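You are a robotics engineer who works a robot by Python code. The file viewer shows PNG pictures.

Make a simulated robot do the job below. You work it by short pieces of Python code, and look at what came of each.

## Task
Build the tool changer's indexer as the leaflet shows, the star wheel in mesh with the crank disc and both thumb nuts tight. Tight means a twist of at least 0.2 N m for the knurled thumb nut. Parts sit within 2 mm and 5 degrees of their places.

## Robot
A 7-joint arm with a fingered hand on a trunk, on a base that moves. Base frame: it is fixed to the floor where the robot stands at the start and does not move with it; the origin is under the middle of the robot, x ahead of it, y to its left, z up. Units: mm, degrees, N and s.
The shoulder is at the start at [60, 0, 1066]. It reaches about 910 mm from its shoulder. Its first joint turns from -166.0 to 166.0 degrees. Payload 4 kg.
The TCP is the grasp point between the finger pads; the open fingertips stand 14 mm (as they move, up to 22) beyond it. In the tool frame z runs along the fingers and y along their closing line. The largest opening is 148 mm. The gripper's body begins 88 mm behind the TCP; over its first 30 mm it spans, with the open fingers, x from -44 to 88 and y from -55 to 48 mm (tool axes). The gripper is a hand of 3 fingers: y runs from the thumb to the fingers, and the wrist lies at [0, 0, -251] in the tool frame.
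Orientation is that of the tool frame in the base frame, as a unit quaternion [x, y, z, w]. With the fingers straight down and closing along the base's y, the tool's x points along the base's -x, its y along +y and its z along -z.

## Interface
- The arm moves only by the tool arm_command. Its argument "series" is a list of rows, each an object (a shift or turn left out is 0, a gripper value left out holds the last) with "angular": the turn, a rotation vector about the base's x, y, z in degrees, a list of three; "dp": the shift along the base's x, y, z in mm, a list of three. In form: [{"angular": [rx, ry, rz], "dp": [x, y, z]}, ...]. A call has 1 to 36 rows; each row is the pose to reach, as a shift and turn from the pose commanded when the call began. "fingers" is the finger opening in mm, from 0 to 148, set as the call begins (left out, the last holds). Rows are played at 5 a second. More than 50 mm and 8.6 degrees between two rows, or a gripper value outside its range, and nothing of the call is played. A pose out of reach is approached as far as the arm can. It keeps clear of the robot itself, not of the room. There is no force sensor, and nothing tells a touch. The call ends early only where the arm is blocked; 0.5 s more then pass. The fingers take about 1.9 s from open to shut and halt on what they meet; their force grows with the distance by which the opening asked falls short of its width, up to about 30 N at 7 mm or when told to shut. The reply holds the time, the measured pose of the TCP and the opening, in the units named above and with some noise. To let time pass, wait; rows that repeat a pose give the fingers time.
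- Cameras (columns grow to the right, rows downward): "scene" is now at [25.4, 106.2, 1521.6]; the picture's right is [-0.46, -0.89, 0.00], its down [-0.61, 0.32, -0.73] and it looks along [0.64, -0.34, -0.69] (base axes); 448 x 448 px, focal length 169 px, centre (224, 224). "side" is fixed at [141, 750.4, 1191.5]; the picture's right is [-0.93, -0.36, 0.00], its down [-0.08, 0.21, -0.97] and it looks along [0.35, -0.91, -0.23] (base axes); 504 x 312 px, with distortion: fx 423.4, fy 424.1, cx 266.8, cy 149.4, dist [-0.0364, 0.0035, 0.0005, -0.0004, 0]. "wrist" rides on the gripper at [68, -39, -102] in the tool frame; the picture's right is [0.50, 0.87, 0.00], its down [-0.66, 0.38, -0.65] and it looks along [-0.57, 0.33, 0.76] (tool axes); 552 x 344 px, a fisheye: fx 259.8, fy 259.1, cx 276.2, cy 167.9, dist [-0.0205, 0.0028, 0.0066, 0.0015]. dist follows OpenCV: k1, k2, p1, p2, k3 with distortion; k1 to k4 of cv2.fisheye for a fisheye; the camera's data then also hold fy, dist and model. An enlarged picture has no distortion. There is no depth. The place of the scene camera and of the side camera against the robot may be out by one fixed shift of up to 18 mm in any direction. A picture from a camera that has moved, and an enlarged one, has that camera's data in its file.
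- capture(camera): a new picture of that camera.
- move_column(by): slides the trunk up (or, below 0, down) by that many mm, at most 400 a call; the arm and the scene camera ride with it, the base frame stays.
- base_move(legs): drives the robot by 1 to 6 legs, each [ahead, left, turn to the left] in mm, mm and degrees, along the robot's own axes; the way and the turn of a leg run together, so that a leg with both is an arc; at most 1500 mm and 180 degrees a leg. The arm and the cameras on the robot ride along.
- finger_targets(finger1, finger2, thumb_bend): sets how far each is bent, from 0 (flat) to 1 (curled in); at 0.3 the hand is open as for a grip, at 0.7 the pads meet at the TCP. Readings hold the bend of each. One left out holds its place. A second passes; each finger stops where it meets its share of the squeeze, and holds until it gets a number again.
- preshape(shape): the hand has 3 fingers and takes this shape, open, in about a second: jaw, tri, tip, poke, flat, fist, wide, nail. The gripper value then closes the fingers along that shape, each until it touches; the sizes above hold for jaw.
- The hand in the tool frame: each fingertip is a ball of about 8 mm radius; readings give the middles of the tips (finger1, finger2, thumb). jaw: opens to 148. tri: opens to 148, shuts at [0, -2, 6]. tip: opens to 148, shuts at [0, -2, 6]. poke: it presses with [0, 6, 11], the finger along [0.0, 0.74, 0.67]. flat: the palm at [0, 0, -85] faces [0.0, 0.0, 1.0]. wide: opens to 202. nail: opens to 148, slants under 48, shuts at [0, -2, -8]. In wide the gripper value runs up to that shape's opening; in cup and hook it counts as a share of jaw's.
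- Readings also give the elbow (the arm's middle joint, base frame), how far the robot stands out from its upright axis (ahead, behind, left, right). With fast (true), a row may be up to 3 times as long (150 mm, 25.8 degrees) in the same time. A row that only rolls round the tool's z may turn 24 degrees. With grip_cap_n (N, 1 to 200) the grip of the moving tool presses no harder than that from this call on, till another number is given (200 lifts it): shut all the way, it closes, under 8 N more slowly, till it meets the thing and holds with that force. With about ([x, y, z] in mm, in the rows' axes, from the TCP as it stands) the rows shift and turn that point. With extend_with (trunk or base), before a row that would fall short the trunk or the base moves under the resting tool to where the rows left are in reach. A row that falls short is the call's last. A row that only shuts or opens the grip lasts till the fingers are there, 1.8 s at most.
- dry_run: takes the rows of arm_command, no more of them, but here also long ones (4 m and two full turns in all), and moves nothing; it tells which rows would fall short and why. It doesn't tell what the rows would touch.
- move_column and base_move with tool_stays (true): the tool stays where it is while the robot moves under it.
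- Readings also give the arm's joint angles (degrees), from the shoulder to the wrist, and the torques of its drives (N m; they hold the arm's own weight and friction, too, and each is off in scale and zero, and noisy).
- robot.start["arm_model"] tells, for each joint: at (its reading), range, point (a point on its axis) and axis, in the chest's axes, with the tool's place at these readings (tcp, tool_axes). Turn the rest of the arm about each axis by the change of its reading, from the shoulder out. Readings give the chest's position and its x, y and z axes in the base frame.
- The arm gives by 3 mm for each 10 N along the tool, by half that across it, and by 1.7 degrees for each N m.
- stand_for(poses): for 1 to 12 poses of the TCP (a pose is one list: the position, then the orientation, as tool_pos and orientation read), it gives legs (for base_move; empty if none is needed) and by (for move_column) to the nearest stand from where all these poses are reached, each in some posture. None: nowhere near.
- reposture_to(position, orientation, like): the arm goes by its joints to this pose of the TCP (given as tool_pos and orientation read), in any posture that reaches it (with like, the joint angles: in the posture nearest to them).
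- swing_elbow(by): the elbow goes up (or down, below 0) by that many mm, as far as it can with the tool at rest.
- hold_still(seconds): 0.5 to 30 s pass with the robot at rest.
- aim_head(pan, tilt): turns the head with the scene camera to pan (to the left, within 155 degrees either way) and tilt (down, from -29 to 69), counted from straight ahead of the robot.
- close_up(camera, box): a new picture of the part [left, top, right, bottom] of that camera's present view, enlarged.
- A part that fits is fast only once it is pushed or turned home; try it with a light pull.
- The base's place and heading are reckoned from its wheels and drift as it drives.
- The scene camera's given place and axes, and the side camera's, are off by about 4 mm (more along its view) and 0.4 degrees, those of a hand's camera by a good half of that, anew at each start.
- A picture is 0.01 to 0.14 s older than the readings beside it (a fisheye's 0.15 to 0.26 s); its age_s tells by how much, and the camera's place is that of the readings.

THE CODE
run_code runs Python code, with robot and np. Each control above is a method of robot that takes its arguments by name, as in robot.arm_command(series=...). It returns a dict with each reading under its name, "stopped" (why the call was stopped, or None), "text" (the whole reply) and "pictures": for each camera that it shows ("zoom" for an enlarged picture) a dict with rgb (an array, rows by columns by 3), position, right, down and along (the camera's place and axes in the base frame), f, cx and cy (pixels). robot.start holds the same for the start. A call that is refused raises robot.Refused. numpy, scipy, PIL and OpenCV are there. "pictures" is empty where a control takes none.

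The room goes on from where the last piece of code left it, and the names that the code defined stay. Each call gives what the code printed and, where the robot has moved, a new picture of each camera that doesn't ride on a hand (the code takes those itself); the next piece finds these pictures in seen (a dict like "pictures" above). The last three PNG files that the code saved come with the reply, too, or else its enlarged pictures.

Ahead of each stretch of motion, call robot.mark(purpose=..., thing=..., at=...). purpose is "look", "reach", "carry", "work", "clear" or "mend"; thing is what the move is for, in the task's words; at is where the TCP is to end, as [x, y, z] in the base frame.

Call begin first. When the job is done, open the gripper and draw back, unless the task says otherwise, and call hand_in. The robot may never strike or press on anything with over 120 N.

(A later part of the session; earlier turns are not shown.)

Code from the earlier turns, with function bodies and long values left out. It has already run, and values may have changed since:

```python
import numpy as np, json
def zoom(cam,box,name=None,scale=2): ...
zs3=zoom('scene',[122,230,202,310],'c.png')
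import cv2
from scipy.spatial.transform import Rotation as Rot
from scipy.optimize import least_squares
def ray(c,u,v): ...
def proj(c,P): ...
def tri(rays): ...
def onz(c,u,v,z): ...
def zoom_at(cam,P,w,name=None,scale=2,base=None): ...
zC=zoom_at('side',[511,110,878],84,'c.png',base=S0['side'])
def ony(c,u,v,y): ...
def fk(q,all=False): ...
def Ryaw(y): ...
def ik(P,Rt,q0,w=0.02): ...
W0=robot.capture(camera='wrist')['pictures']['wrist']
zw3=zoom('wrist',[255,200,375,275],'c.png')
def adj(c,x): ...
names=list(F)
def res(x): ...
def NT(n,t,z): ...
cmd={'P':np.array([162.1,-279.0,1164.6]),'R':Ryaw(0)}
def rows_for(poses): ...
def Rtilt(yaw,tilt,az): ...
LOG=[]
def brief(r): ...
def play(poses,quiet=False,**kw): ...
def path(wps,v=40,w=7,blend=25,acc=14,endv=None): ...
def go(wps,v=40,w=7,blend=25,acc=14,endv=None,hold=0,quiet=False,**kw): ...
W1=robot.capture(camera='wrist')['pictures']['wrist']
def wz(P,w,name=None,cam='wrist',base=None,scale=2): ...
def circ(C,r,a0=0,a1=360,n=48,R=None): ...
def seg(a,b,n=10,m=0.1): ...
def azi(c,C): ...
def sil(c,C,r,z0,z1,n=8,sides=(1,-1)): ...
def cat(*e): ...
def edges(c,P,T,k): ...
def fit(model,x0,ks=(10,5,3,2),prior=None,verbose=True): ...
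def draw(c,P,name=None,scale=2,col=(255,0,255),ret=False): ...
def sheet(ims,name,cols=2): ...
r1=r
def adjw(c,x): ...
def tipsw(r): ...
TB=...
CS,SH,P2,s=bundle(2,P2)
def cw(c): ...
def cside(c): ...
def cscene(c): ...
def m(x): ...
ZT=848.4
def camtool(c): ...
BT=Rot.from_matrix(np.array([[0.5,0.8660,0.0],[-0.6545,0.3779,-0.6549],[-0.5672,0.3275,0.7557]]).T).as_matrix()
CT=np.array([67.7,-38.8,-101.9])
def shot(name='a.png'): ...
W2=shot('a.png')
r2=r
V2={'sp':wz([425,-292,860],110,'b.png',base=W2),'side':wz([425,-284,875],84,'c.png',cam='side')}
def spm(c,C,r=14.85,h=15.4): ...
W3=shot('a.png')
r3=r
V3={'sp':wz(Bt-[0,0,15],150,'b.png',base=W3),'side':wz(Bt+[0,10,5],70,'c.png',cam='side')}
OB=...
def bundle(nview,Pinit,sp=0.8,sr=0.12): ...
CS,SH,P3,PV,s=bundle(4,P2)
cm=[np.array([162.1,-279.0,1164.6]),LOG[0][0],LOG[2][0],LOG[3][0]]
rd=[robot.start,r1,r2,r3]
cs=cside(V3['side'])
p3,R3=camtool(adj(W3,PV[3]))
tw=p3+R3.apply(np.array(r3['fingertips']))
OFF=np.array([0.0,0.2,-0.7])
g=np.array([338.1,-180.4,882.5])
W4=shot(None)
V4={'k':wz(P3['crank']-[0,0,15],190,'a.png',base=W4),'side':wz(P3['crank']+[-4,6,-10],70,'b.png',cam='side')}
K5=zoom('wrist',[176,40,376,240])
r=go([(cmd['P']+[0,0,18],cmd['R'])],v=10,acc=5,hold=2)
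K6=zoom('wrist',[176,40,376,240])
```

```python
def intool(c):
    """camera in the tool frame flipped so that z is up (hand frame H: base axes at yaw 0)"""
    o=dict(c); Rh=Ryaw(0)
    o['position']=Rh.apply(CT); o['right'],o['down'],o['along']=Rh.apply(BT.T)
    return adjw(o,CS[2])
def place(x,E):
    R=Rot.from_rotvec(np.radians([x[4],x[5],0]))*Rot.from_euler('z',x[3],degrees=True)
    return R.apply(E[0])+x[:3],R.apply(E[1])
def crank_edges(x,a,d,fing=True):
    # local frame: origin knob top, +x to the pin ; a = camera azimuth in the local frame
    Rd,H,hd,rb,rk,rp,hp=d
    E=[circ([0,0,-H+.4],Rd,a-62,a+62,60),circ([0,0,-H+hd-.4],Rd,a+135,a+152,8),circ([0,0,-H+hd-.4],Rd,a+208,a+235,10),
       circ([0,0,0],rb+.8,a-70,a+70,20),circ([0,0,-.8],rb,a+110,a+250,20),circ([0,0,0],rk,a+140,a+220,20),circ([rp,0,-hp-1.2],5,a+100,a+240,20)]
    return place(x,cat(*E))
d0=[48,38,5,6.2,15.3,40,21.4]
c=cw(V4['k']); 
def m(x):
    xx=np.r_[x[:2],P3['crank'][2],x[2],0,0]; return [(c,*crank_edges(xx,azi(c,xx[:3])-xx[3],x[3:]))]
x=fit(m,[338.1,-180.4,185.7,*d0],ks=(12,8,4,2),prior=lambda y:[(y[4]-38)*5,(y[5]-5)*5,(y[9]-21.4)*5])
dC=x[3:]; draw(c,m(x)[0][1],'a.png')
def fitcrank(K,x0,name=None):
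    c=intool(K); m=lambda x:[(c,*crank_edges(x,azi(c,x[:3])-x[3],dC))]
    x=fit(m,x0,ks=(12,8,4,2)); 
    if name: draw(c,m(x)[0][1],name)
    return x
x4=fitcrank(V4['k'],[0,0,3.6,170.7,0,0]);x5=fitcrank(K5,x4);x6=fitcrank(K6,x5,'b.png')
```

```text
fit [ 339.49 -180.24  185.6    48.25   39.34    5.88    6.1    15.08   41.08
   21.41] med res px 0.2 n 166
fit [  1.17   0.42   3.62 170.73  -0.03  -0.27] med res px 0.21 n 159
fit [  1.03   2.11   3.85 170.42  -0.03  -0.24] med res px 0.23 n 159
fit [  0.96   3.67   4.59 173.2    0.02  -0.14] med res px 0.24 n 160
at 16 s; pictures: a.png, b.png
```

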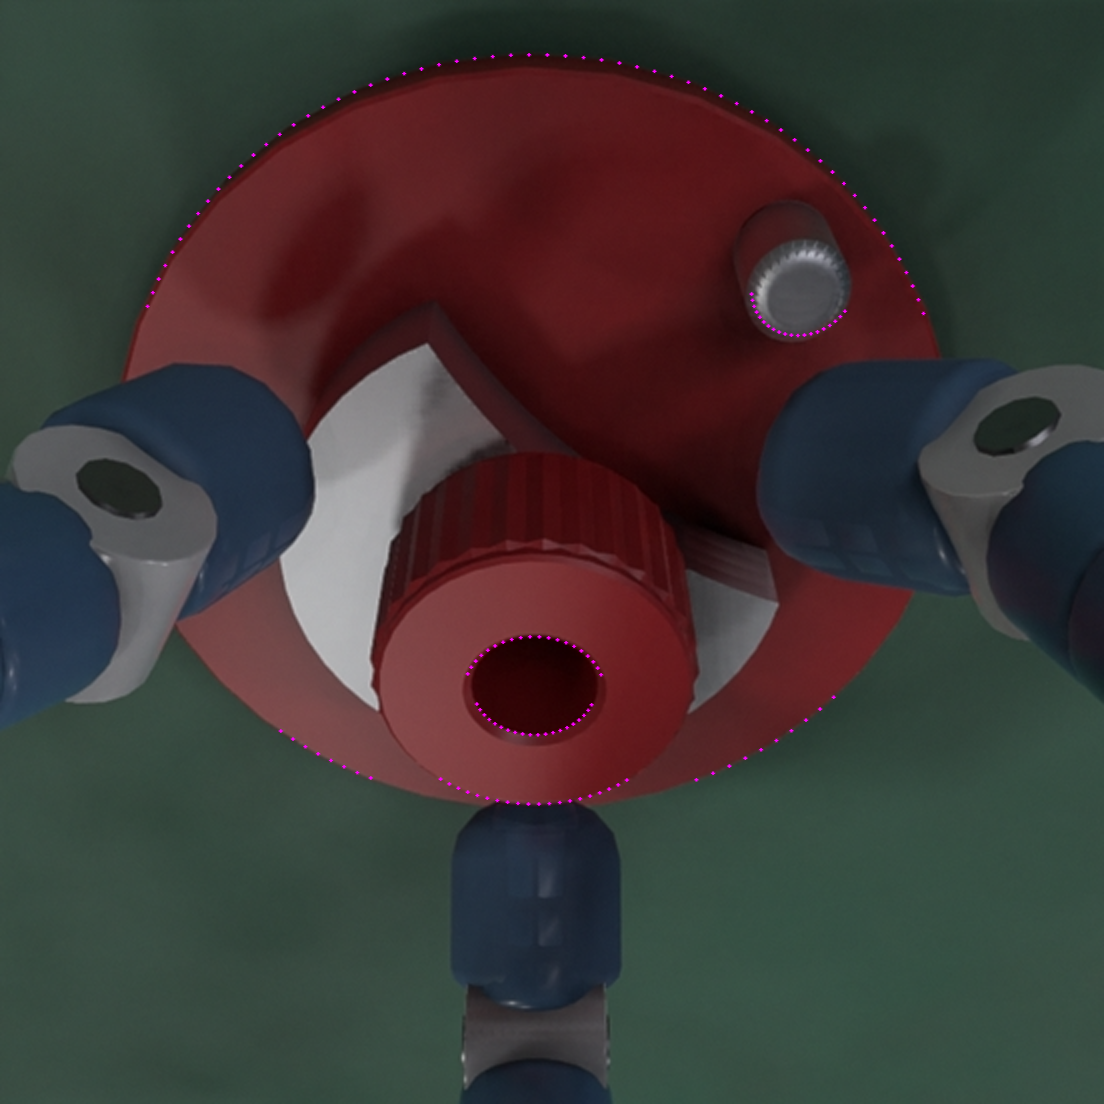

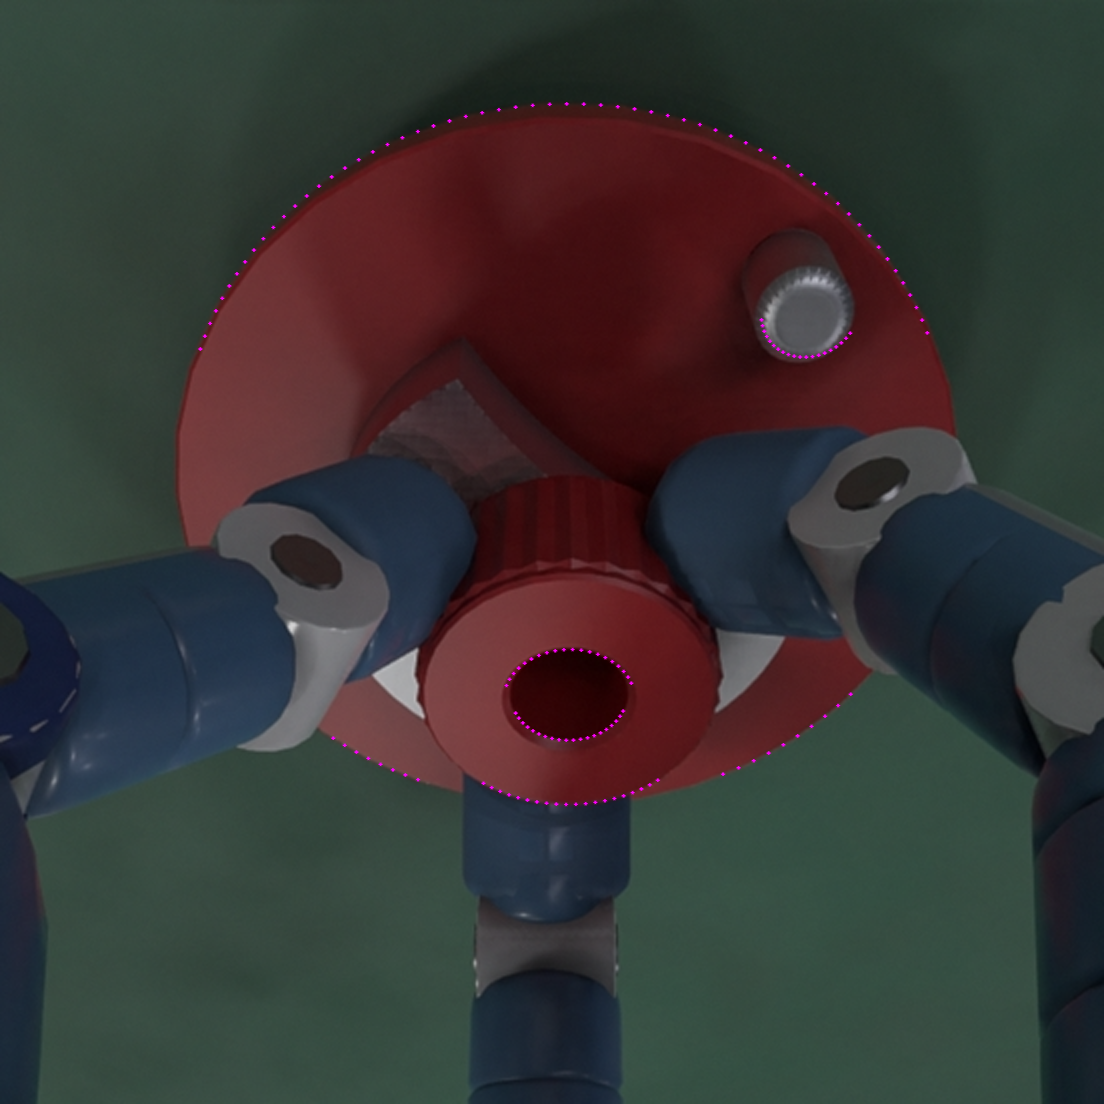

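```python
r=go([([425,-210,915],Ryaw(-25))],v=35,w=8,acc=14)
W7=shot(None); K7=zoom('wrist',[176,40,376,240])
x7=fitcrank(K7,x6,'a.png')
```

```text
t=17.5 pos=[425.0, -209.5, 914.5] open=25.1 stop=None
 tips=[[18.1, 11.6, 5.4], [-19.1, 11.0, 4.9], [0.5, -16.3, 5.2]] bend=[0.63, 0.63, 0.64]
 q=[3.0, 25.7, -33.1, 111.4, 18.9, 48.1, -111.1]
 tq=[-0.79, -12.62, -1.19, -5.41, 0.01, -0.04, 0.06] chest=[0.6, -0.6, 1063.9] elbow=[234.2, -26.8, 1357.3]
 err [ 0.   0.5 -0.5] [ 0.06 -0.25 -0.18]
camtool [ 425.75 -210.59  914.6 ] -cmd [ 0.75 -0.59 -0.4 ] [ 0.09 -0.21 -0.22]
fit [  1.02   4.24   4.66 174.14  -0.49  -0.09] med res px 0.22 n 159
at 18 s; pictures: scene, side, a.png
```

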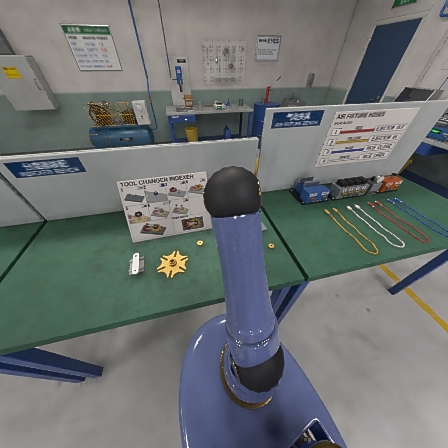

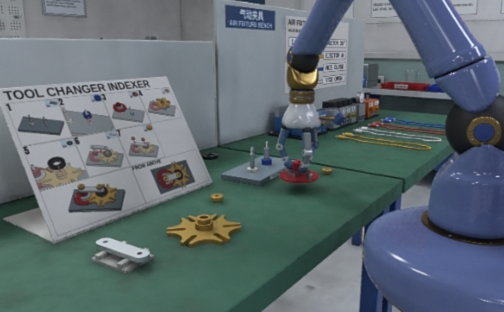

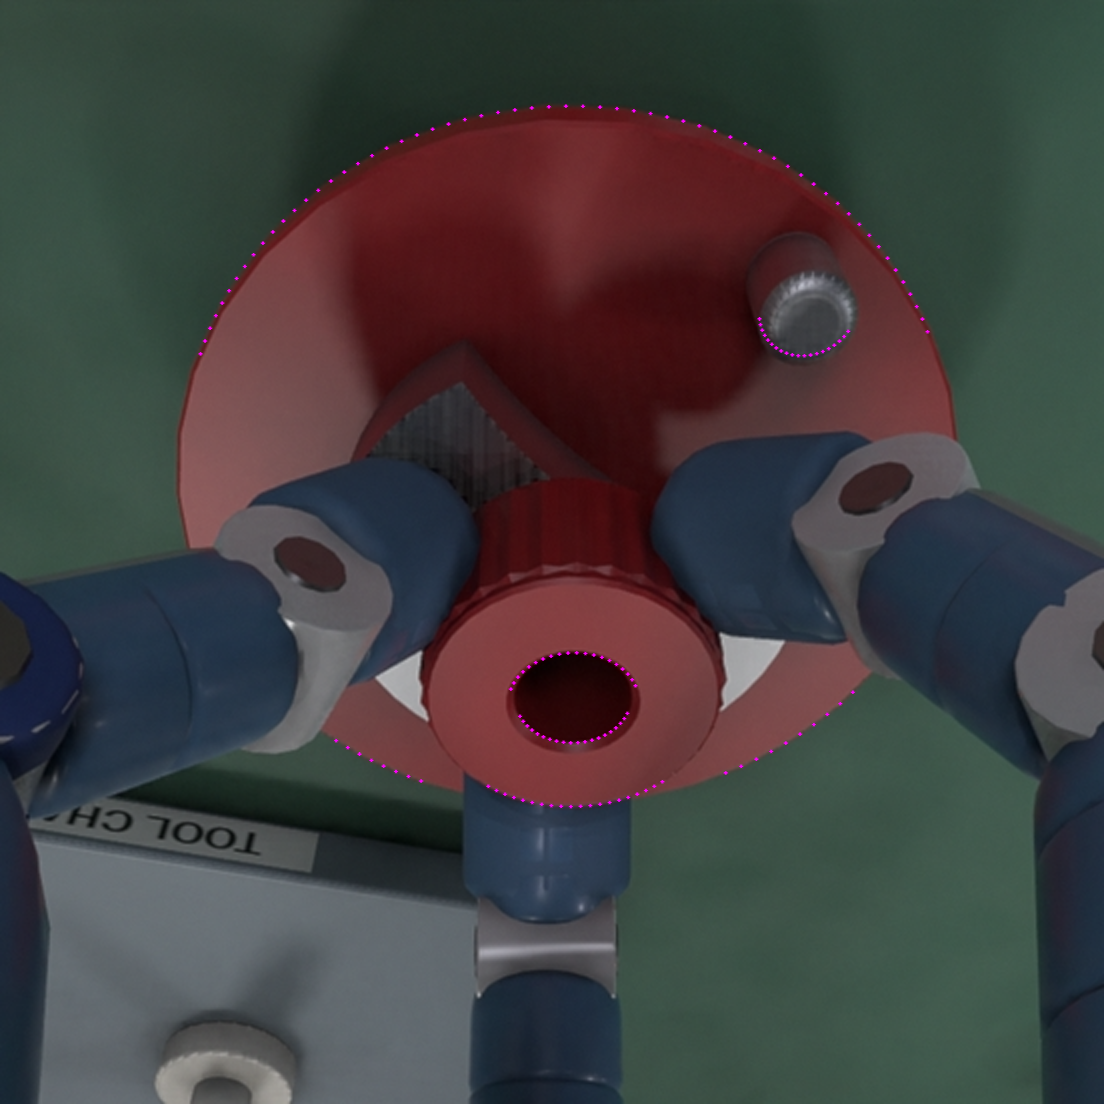

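```python
A=P3['A'].copy();B=P3['B'].copy()
azBA=np.degrees(np.arctan2(*(A-B)[1::-1])); print(azBA)
def Rz(a): return Rot.from_euler('z',a,degrees=True)
yawC=azBA-173.6
hov=A-Rz(yawC).apply([1.0,4.4,0])+[0,0,5+33.6]
OFF=np.array([0.0,-0.2,-0.3])
robot.mark(purpose='carry',thing='crank disc',at=[*hov[:2].tolist(),905])
r=go([([470,-226,984],Ryaw(-55)),(hov+[-10,3,14],Ryaw(yawC)),(hov-OFF,Ryaw(yawC))],v=32,w=8,acc=11,endv=6,blend=22,hold=1)
W8=shot('a.png'); r8=r; K8=zoom('wrist',[176,40,376,240])
x8=fitcrank(K8,x7,'b.png')
S8=wz(A+[-5,10,18],60,'c.png',cam='side')
```

```text
82.64155315984995
t=20.4 pos=[570.6, -260.5, 970.7] open=24.7 stop=None
 tips=[[17.3, 13.6, 5.0], [-17.0, 13.2, 6.1], [0.0, -15.5, 4.0]] bend=[0.62, 0.62, 0.65]
 q=[4.7, 49.0, -43.4, 65.9, 32.3, 76.6, -43.9]
 tq=[-0.63, -18.49, -3.63, -5.79, 0.01, -0.03, 0.0] chest=[0.9, -0.6, 1064.3] elbow=[328.4, -45.8, 1262.7]
 err [0.55 0.02 0.7 ] [ 0.16 -0.   -0.01]
camtool [ 570.94 -259.8   969.13] -cmd [ 0.89  0.72 -0.87] [0.13 0.01 0.  ]
fit [  1.12   6.31   4.44 173.73  -2.16  -0.13] med res px 0.2 n 159
at 20 s; pictures: scene, side, a.png, b.png, c.png
```

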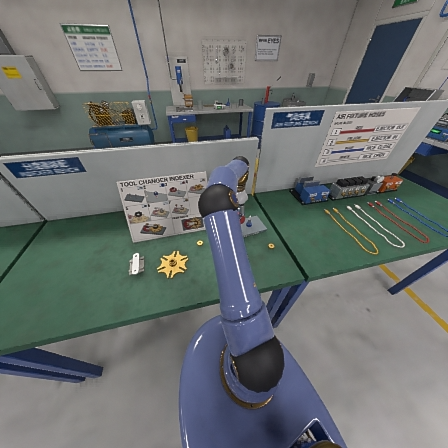

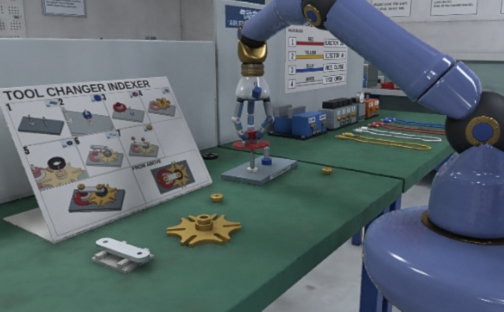

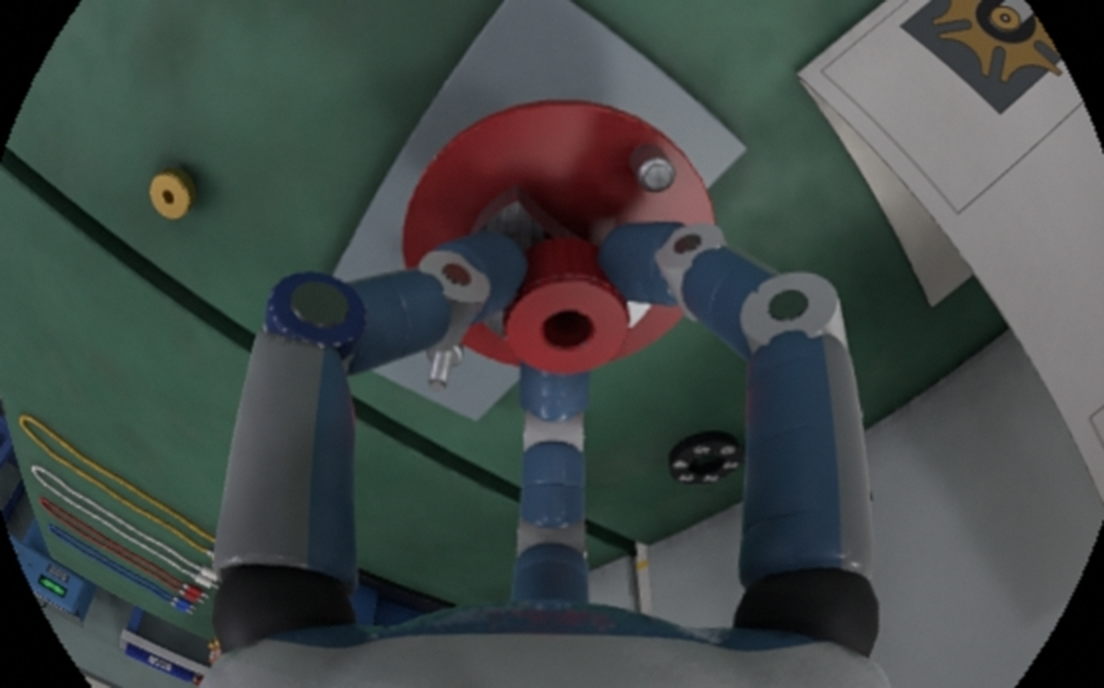

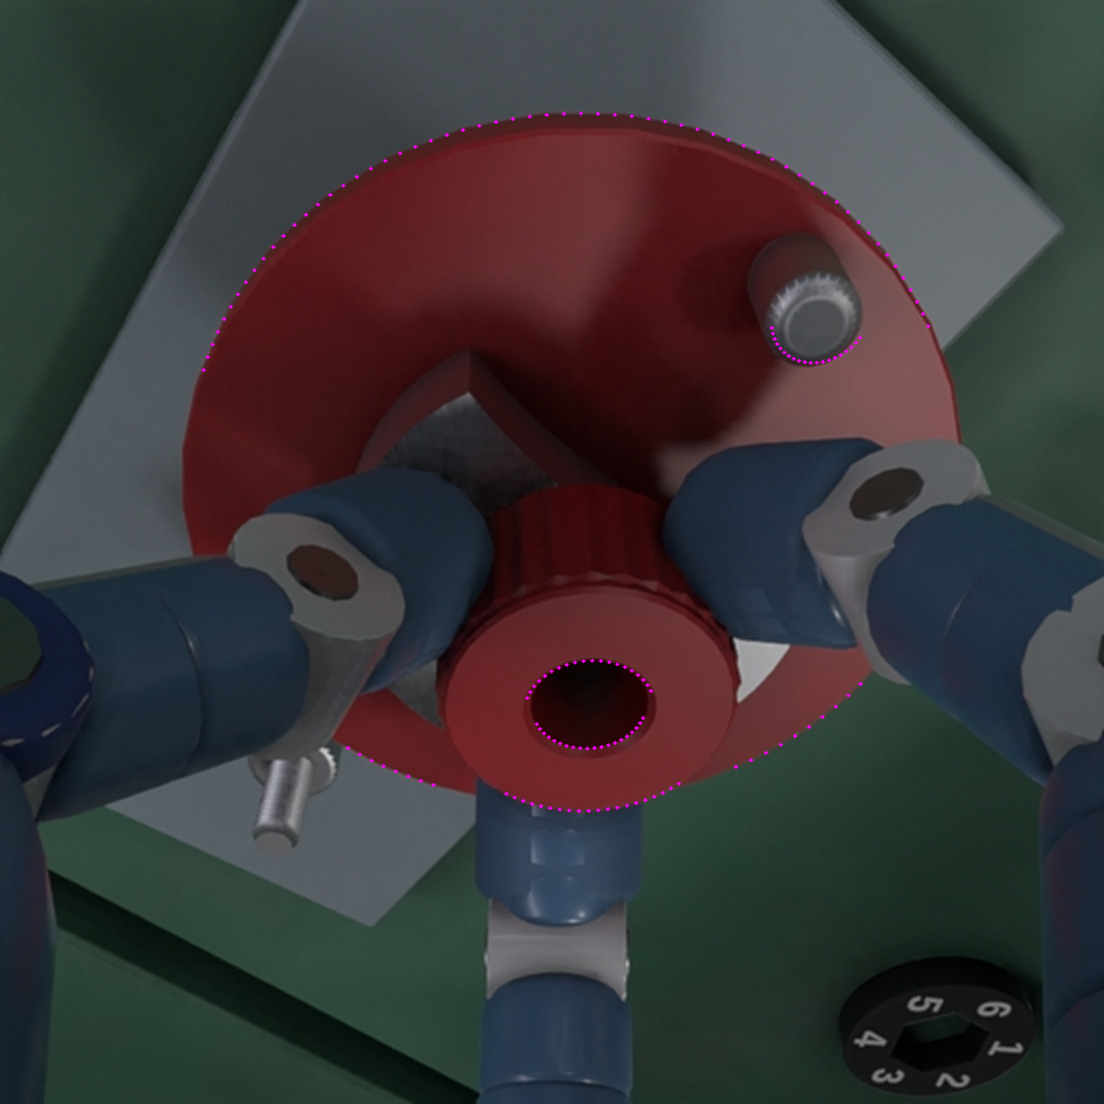

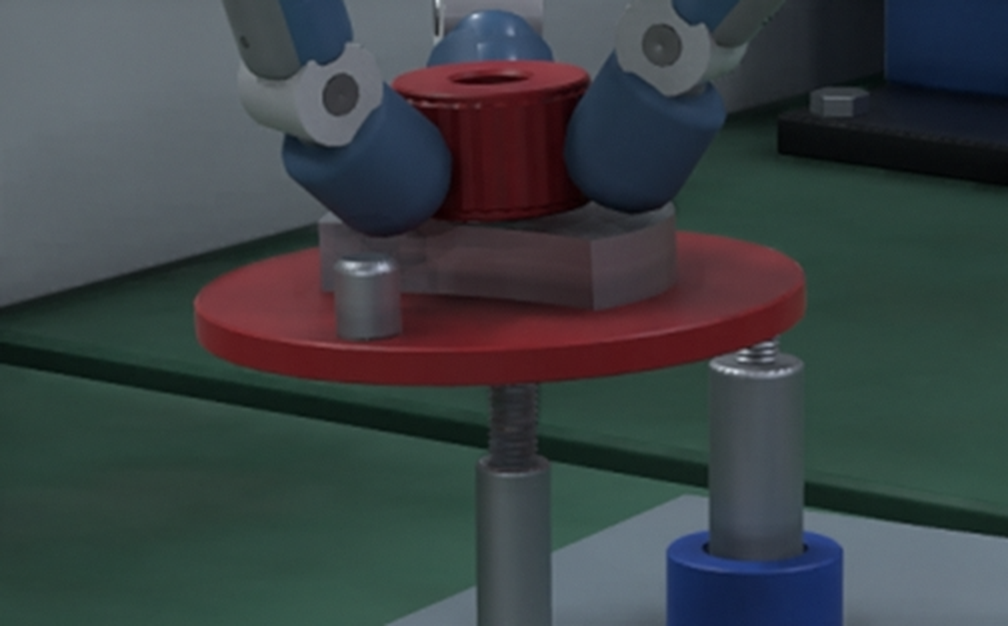

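```python
def pnp(obs,sp=0.8,sr=0.15,P=None):
    """obs: (name or point, cam, u, v, sigma) -> pose correction of this wrist view"""
    P=P or P3
    def f(x):
        r=list(x[:3]/sp)+list(x[3:]/sr)
        for k,c,u,v,sg in obs:
            o,d=ray(adj(cw(c),x),u,v); r+=list(np.cross((P[k] if isinstance(k,str) else k)-o,d)/sg)
        return r
    s=least_squares(f,np.zeros(6)); print('pnp',s.x,'cost',round(s.cost,1)); return s.x
pv8=pnp([('pBL',K8,1065/2,229/2,.3),('pBR',K8,372/2,927/2,.3),('B',K8,274/2,841/2,.15),('dial',K8,937/2,1043/2,.4),('nut1',W8,168/2,196/2,.6)])
p8,R8=camtool(adj(W8,pv8)); pf,Tf=fk(r8['joint angles']); print(p8,pf+r8['chest position'],cmd['P'])
RH=R8*Ryaw(0).inv()
def part_world(x,p,RH):
    Rp=RH*Rot.from_rotvec(np.radians([x[4],x[5],0]))*Rz(x[3]); return p+RH.apply(x[:3]),Rp
Cw,Rw=part_world(x8,p8,RH); print('knob top',Cw,'bottom',Cw+Rw.apply([0,0,-38.2]),'axis',Rw.apply([0,0,1]),'A',A)
cs=cside(S8)
def m(x):
    a=azi(cs,x[:3])-x[3]
    E=cat(circ([0,0,-38.2+.4],48,a-80,a+80,40),circ([0,0,-33.2],48,a+100,a+135,10),circ([0,0,-33.2],48,a-135,a-100,10),circ([0,0,0],15,a+130,a+230,15),circ([0,0,0],6.6,a+100,a+260,15))
    return [(cs,*place(x,E))]
x0=np.r_[Cw,82.6,0,2.1]
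xs=fit(m,x0,prior=lambda y:[((y[:3]-Cw)@np.array([.39,-.92,0]))*10,(y[3]-82.6)*10])
def mp(x): return [(cs,*cat(sil(cs,A+[x[0]*.92,x[0]*.39,0],x[1],885,908),sil(cs,B+[x[2]*.92,x[2]*.39,0],x[3],885,908)))]
xp=fit(mp,[0,6,0,8])
draw(cs,np.vstack([m(xs)[0][1],mp(xp)[0][1]]),'a.png')
```

```text
pnp [-0.18  0.32  1.05  0.12  0.3   0.12] cost 11.0
[ 570.38 -259.19  969.85] [ 571.29 -260.64  969.47] [ 570.05 -260.52  970.  ]
knob top [ 576.69 -260.42  974.25] bottom [ 575.04 -260.32  936.08] axis [ 0.04 -0.    1.  ] A [ 574.43 -261.8   931.1 ]
fit [ 577.1  -260.24  973.44   82.6    -0.85    2.  ] med res px 0.25 n 98
fit [-0.03  5.95 -0.38  8.03] med res px 0.19 n 34
at 20 s; pictures: a.png
```

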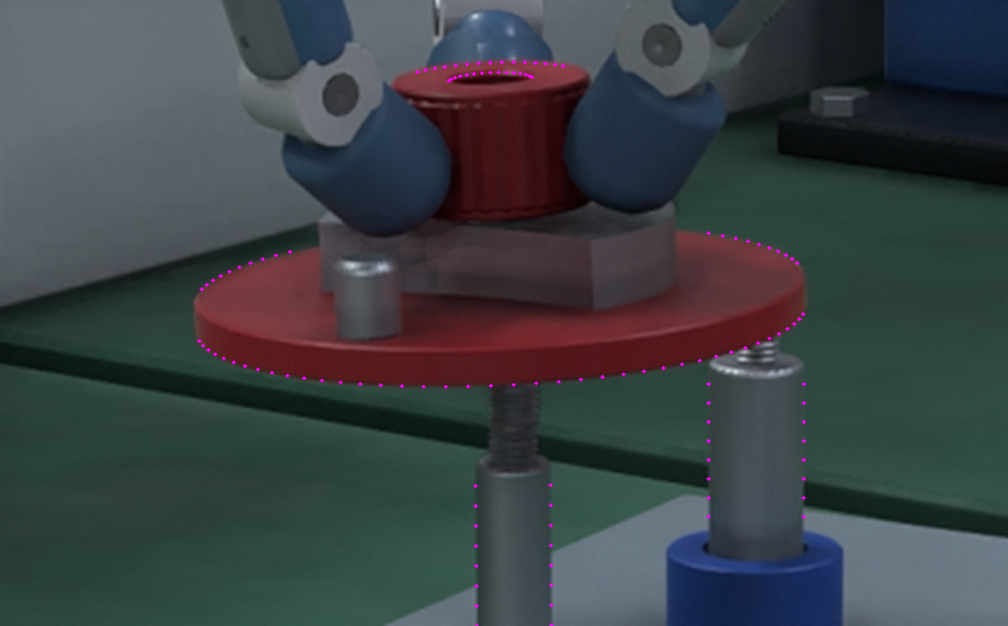

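```python
def about(P,R,piv,rv,dp):
    D=Rot.from_rotvec(np.radians(rv)); return piv+D.apply(P-piv)+np.array(dp),D*R
piv=np.array([575.4,-260.6,935.6])
Pn,Rn=about(cmd['P'],cmd['R'],piv,[0.4,-2.3,0],[-1.5,-1.1,0])
r=go([(Pn+[0,0,-2],Rn),(Pn+[0,0,-29],Rn)],v=8,w=3,acc=4,endv=3,blend=2)
W9=shot(None); r9=r; K9=zoom('wrist',[176,40,376,240])
x9=fitcrank(K9,x8,'b.png')
S9=wz(A+[-5,10,-15],60,'c.png',cam='side')
```

```text
t=22.1 pos=[568.0, -262.1, 940.6] open=23.8 stop=None
 tips=[[17.3, 13.6, 5.0], [-17.0, 13.2, 6.1], [-0.3, -13.6, 5.4]] bend=[0.62, 0.62, 0.65]
 q=[4.0, 49.1, -43.4, 71.8, 35.2, 70.3, -47.2]
 tq=[-0.17, -17.75, -3.67, -5.94, -0.04, -0.02, 0.05] chest=[0.9, -0.6, 1064.0] elbow=[327.0, -44.3, 1266.1]
 err [ 0.83 -0.24 -0.16] [-0.01  0.11 -0.01]
camtool [ 568.43 -262.55  940.18] -cmd [ 1.26 -0.69 -0.58] [0.09 0.19 0.02]
fit [  1.13   6.4    4.25 173.9   -1.54  -0.09] med res px 0.21 n 160
at 22 s; pictures: scene, side, b.png, c.png
```

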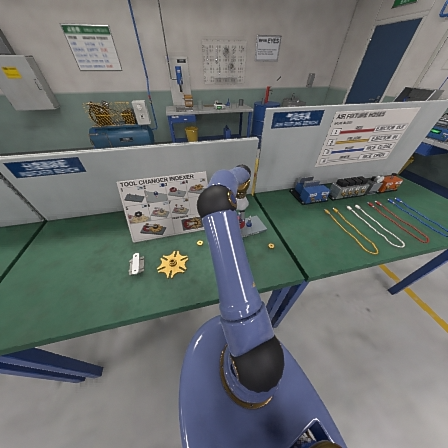

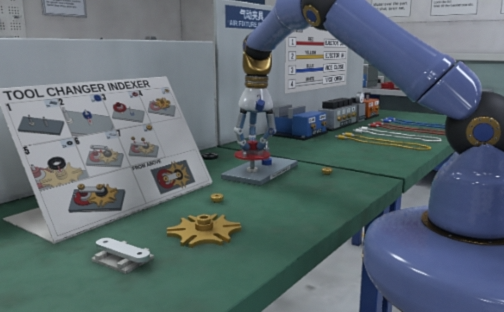

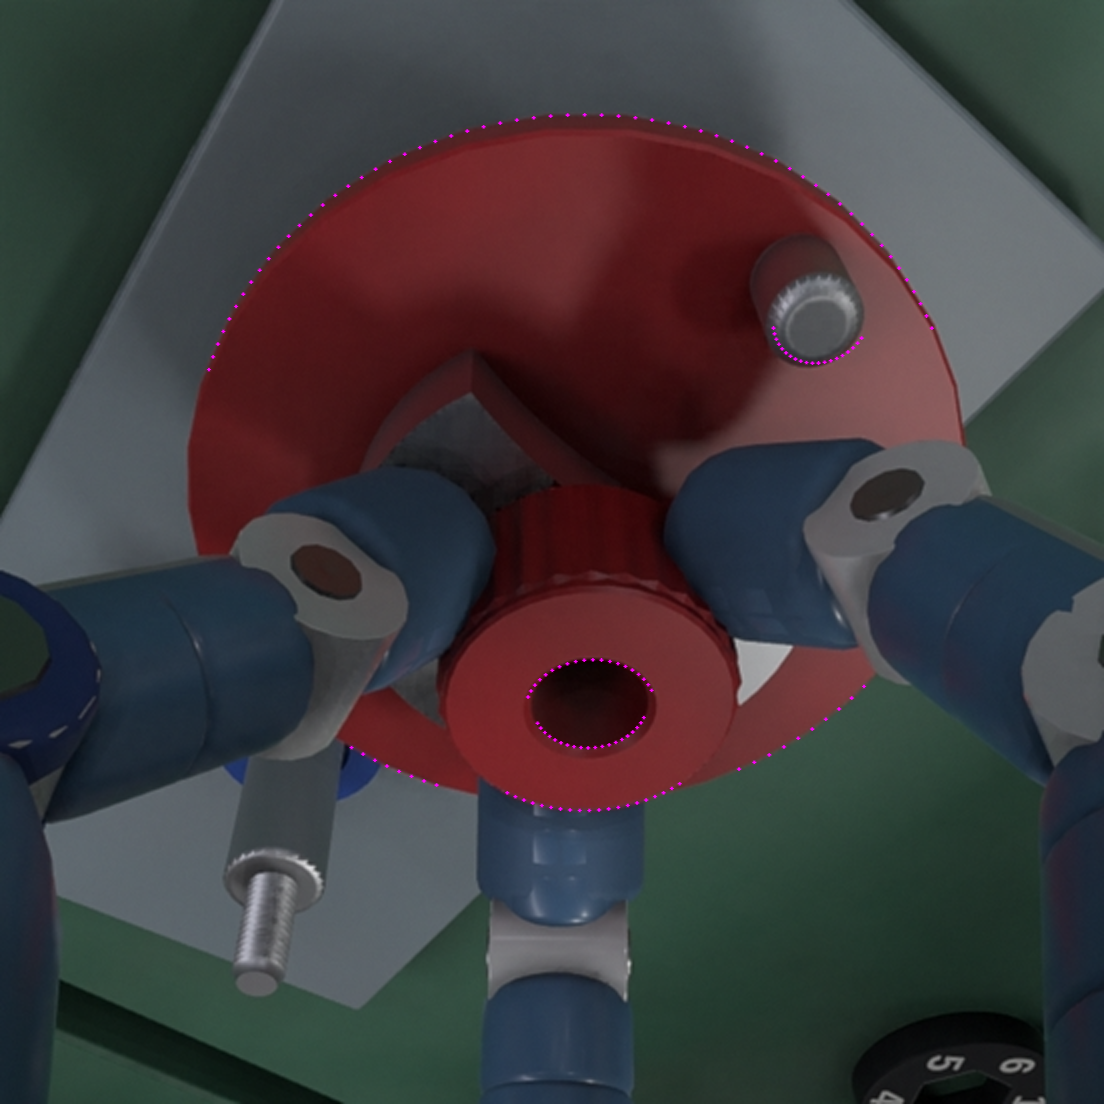

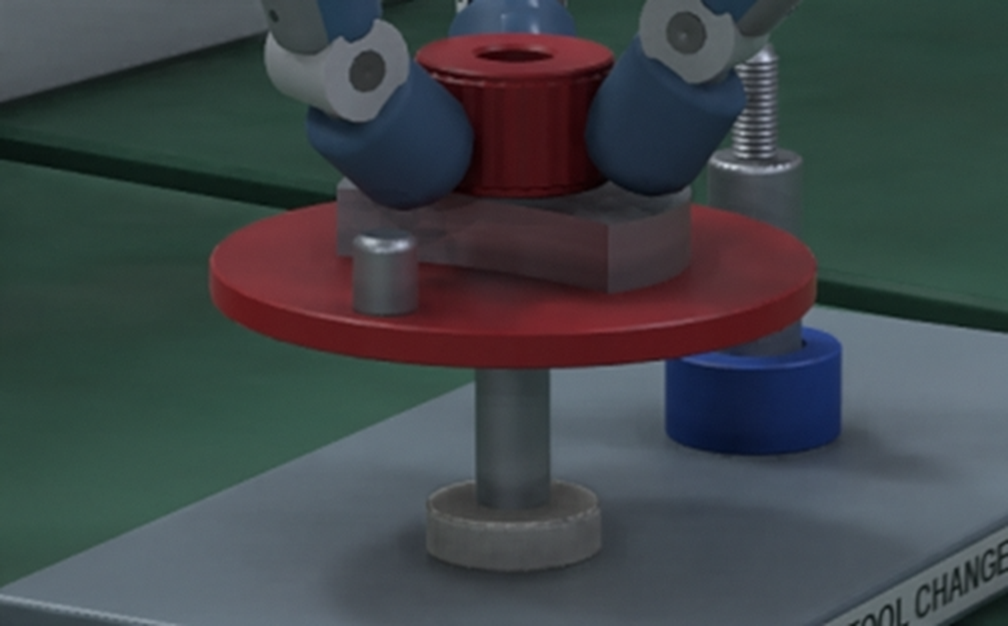

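```python
Pn,Rn=about(cmd['P'],cmd['R'],np.array([574.4,-261.8,925]),[0,0.5,0],[0,0,-35.3])
r=go([(Pn,Rn)],v=9,w=3,acc=4,endv=2.5)
W10=shot(None); r10=r; K10=zoom('wrist',[176,40,376,240])
x10=fitcrank(K10,x9,'b.png')
S10=wz(A+[-5,10,-35],60,'c.png',cam='side')
cs=cside(S10)
def mcs(cs):
  def m(x):
    a=azi(cs,x[:3])-x[3]
    E=cat(circ([0,0,-38.2+.4],48,a-80,a+80,40),circ([0,0,-33.2],48,a+100,a+135,10),circ([0,0,-33.2],48,a-135,a-100,10),circ([0,0,0],15,a+130,a+230,15))
    return [(cs,*place(x,E))]
  return m
x0=np.r_[A[:2],909.5,82.6,0,0]
xs=fit(mcs(cs),x0,prior=lambda y:[((y[:3]-x0[:3])@np.array([.39,-.92,0]))*10,(y[3]-82.6)*10])
```

```text
t=24.0 pos=[567.5, -261.9, 907.3] open=25.0 stop=None
 tips=[[19.0, 13.8, 5.1], [-18.2, 14.1, 6.1], [0.3, -14.1, 3.8]] bend=[0.62, 0.62, 0.65]
 q=[4.5, 51.5, -41.7, 73.5, 36.1, 66.7, -47.8]
 tq=[-1.41, -16.76, -2.42, -4.55, 0.31, 0.41, 0.0] chest=[0.8, -0.7, 1064.0] elbow=[337.5, -45.1, 1253.6]
 err [ 0.19 -0.04  1.78] [ 0.07  0.01 -0.01]
camtool [ 568.19 -262.13  907.25] -cmd [ 0.87 -0.26  1.73] [ 0.2   0.11 -0.06]
fit [  1.64   6.7    5.56 175.1   -2.06   0.67] med res px 0.52 n 144
fit [ 574.45 -261.79  910.55   82.6    -0.94   -0.39] med res px 0.02 n 83
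at 24 s; pictures: scene, side, b.png, c.png
```

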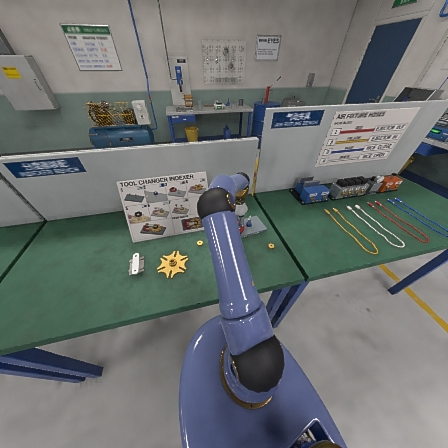

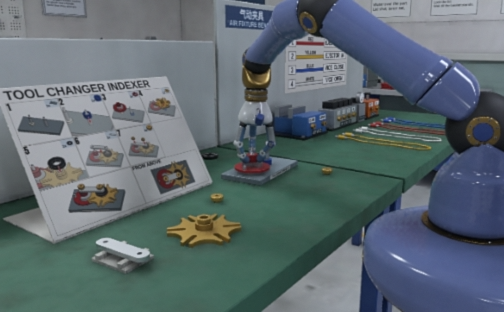

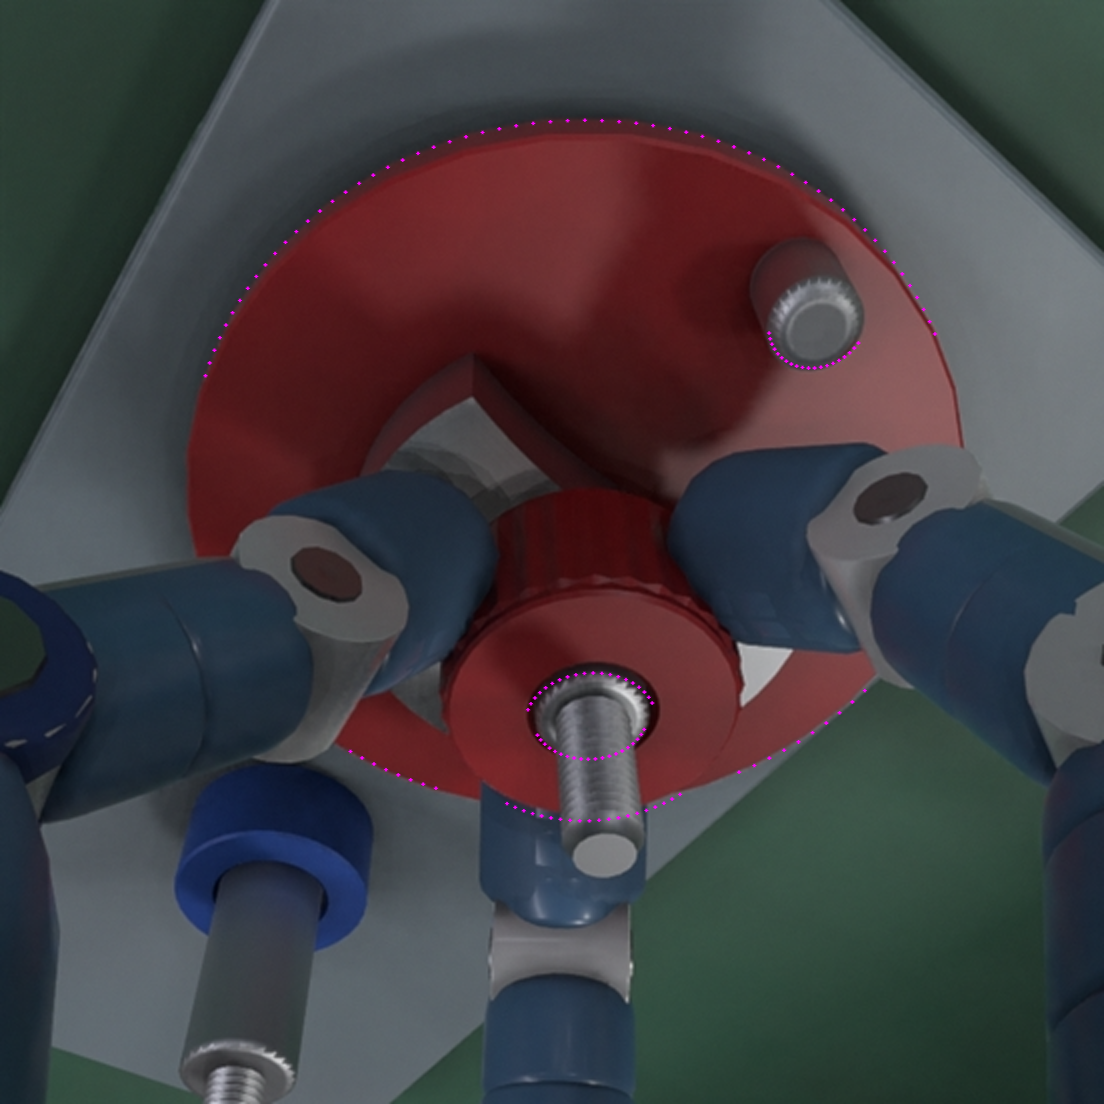

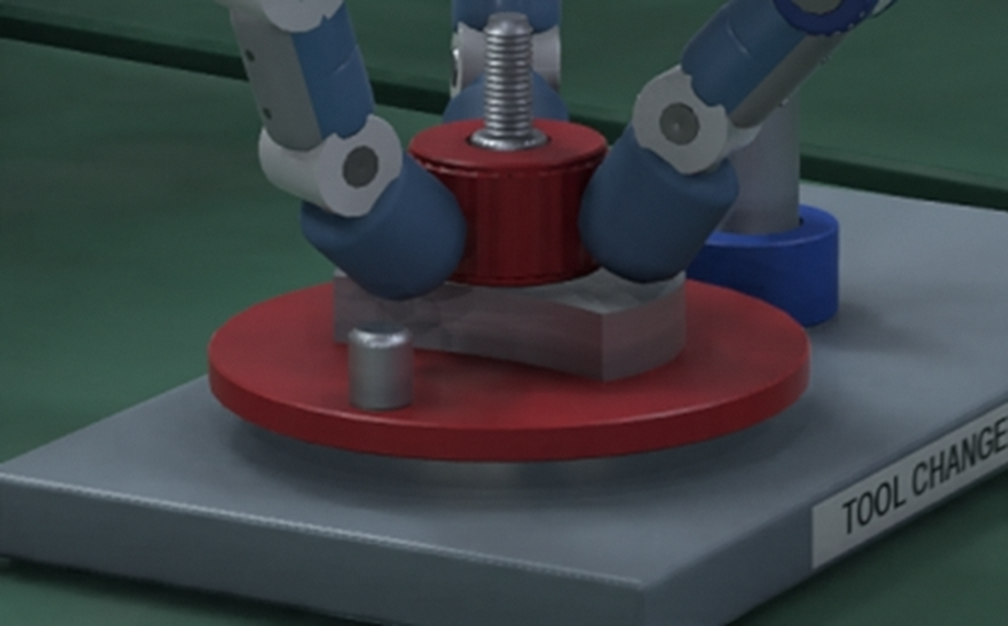

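```python
# more views into the calibration
VA=zoom('wrist',[116,0,436,320]); 
Z10={k:wz(P3[k],50,base=W10) for k in ['B','pBL','pBR','nut1','dial','pFL','pFR']}
sheet([draw(cw(Z10[k]),P3[k],scale=1) for k in Z10],'a.png',3)
c=cw(K10); pinp=onz(c,816/2,329/2,910.5-21.4); ax=onz(c,605/2,855/2,931.1); print(ax,pinp,np.degrees(np.arctan2(*(pinp-ax)[1::-1])),np.linalg.norm((pinp-ax)[:2]))
def star_outline(d,n=6):
    Rt,w,r0,Ra,Cd=d   # tip radius, slot half width, slot end radius, arc radius, arc centre distance
    E=[]
    for k in range(6):
        R=Rz(60*k)
        for s in(1,-1):
            P,T=seg([r0+3,s*w,0],[Rt-3,s*w,0],n,0); E.append((R.apply(P),R.apply(T)))
            P,T=seg([Rt,s*(w+1.2),0],[Rt-.3,s*(w+3.6),0],2,0); E.append((R.apply(P),R.apply(T)))
        P,T=circ([r0,0,0],w,110,250,4); E.append((R.apply(P),R.apply(T)))
        P,T=circ([Cd,0,0],Ra,180-45,180+45,2*n); R=Rz(60*k+30); E.append((R.apply(P),R.apply(T)))
    return cat(*E)
dS=[69,5.3,40,28.6,80]
cA=cscene(zs3);cB=cside(zC);cC=adj(cw(zw3),PV[0])
for cc,u,v in[(cA,608,240),(cB,52,385),(cB,935,315),(cC,652,317)]:
    p=onz(cc,u/2,v/2,ZT+8.3)-P3['star']; print(p,np.degrees(np.arctan2(p[1],p[0]))%60)
```

```text
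[ 575.42 -264.51  931.1 ] [ 579.94 -223.84  889.1 ] 83.65227765349371 40.91418533053469
[ 59.57 -32.08 -20.21] 31.695992092134656
[ 56.75  39.09 -20.21] 34.560484554277025
[-58.97 -34.47 -20.21] 30.308086553926785
[-58.3  -37.71 -20.21] 32.89390285240145
at 24 s; pictures: a.png
```

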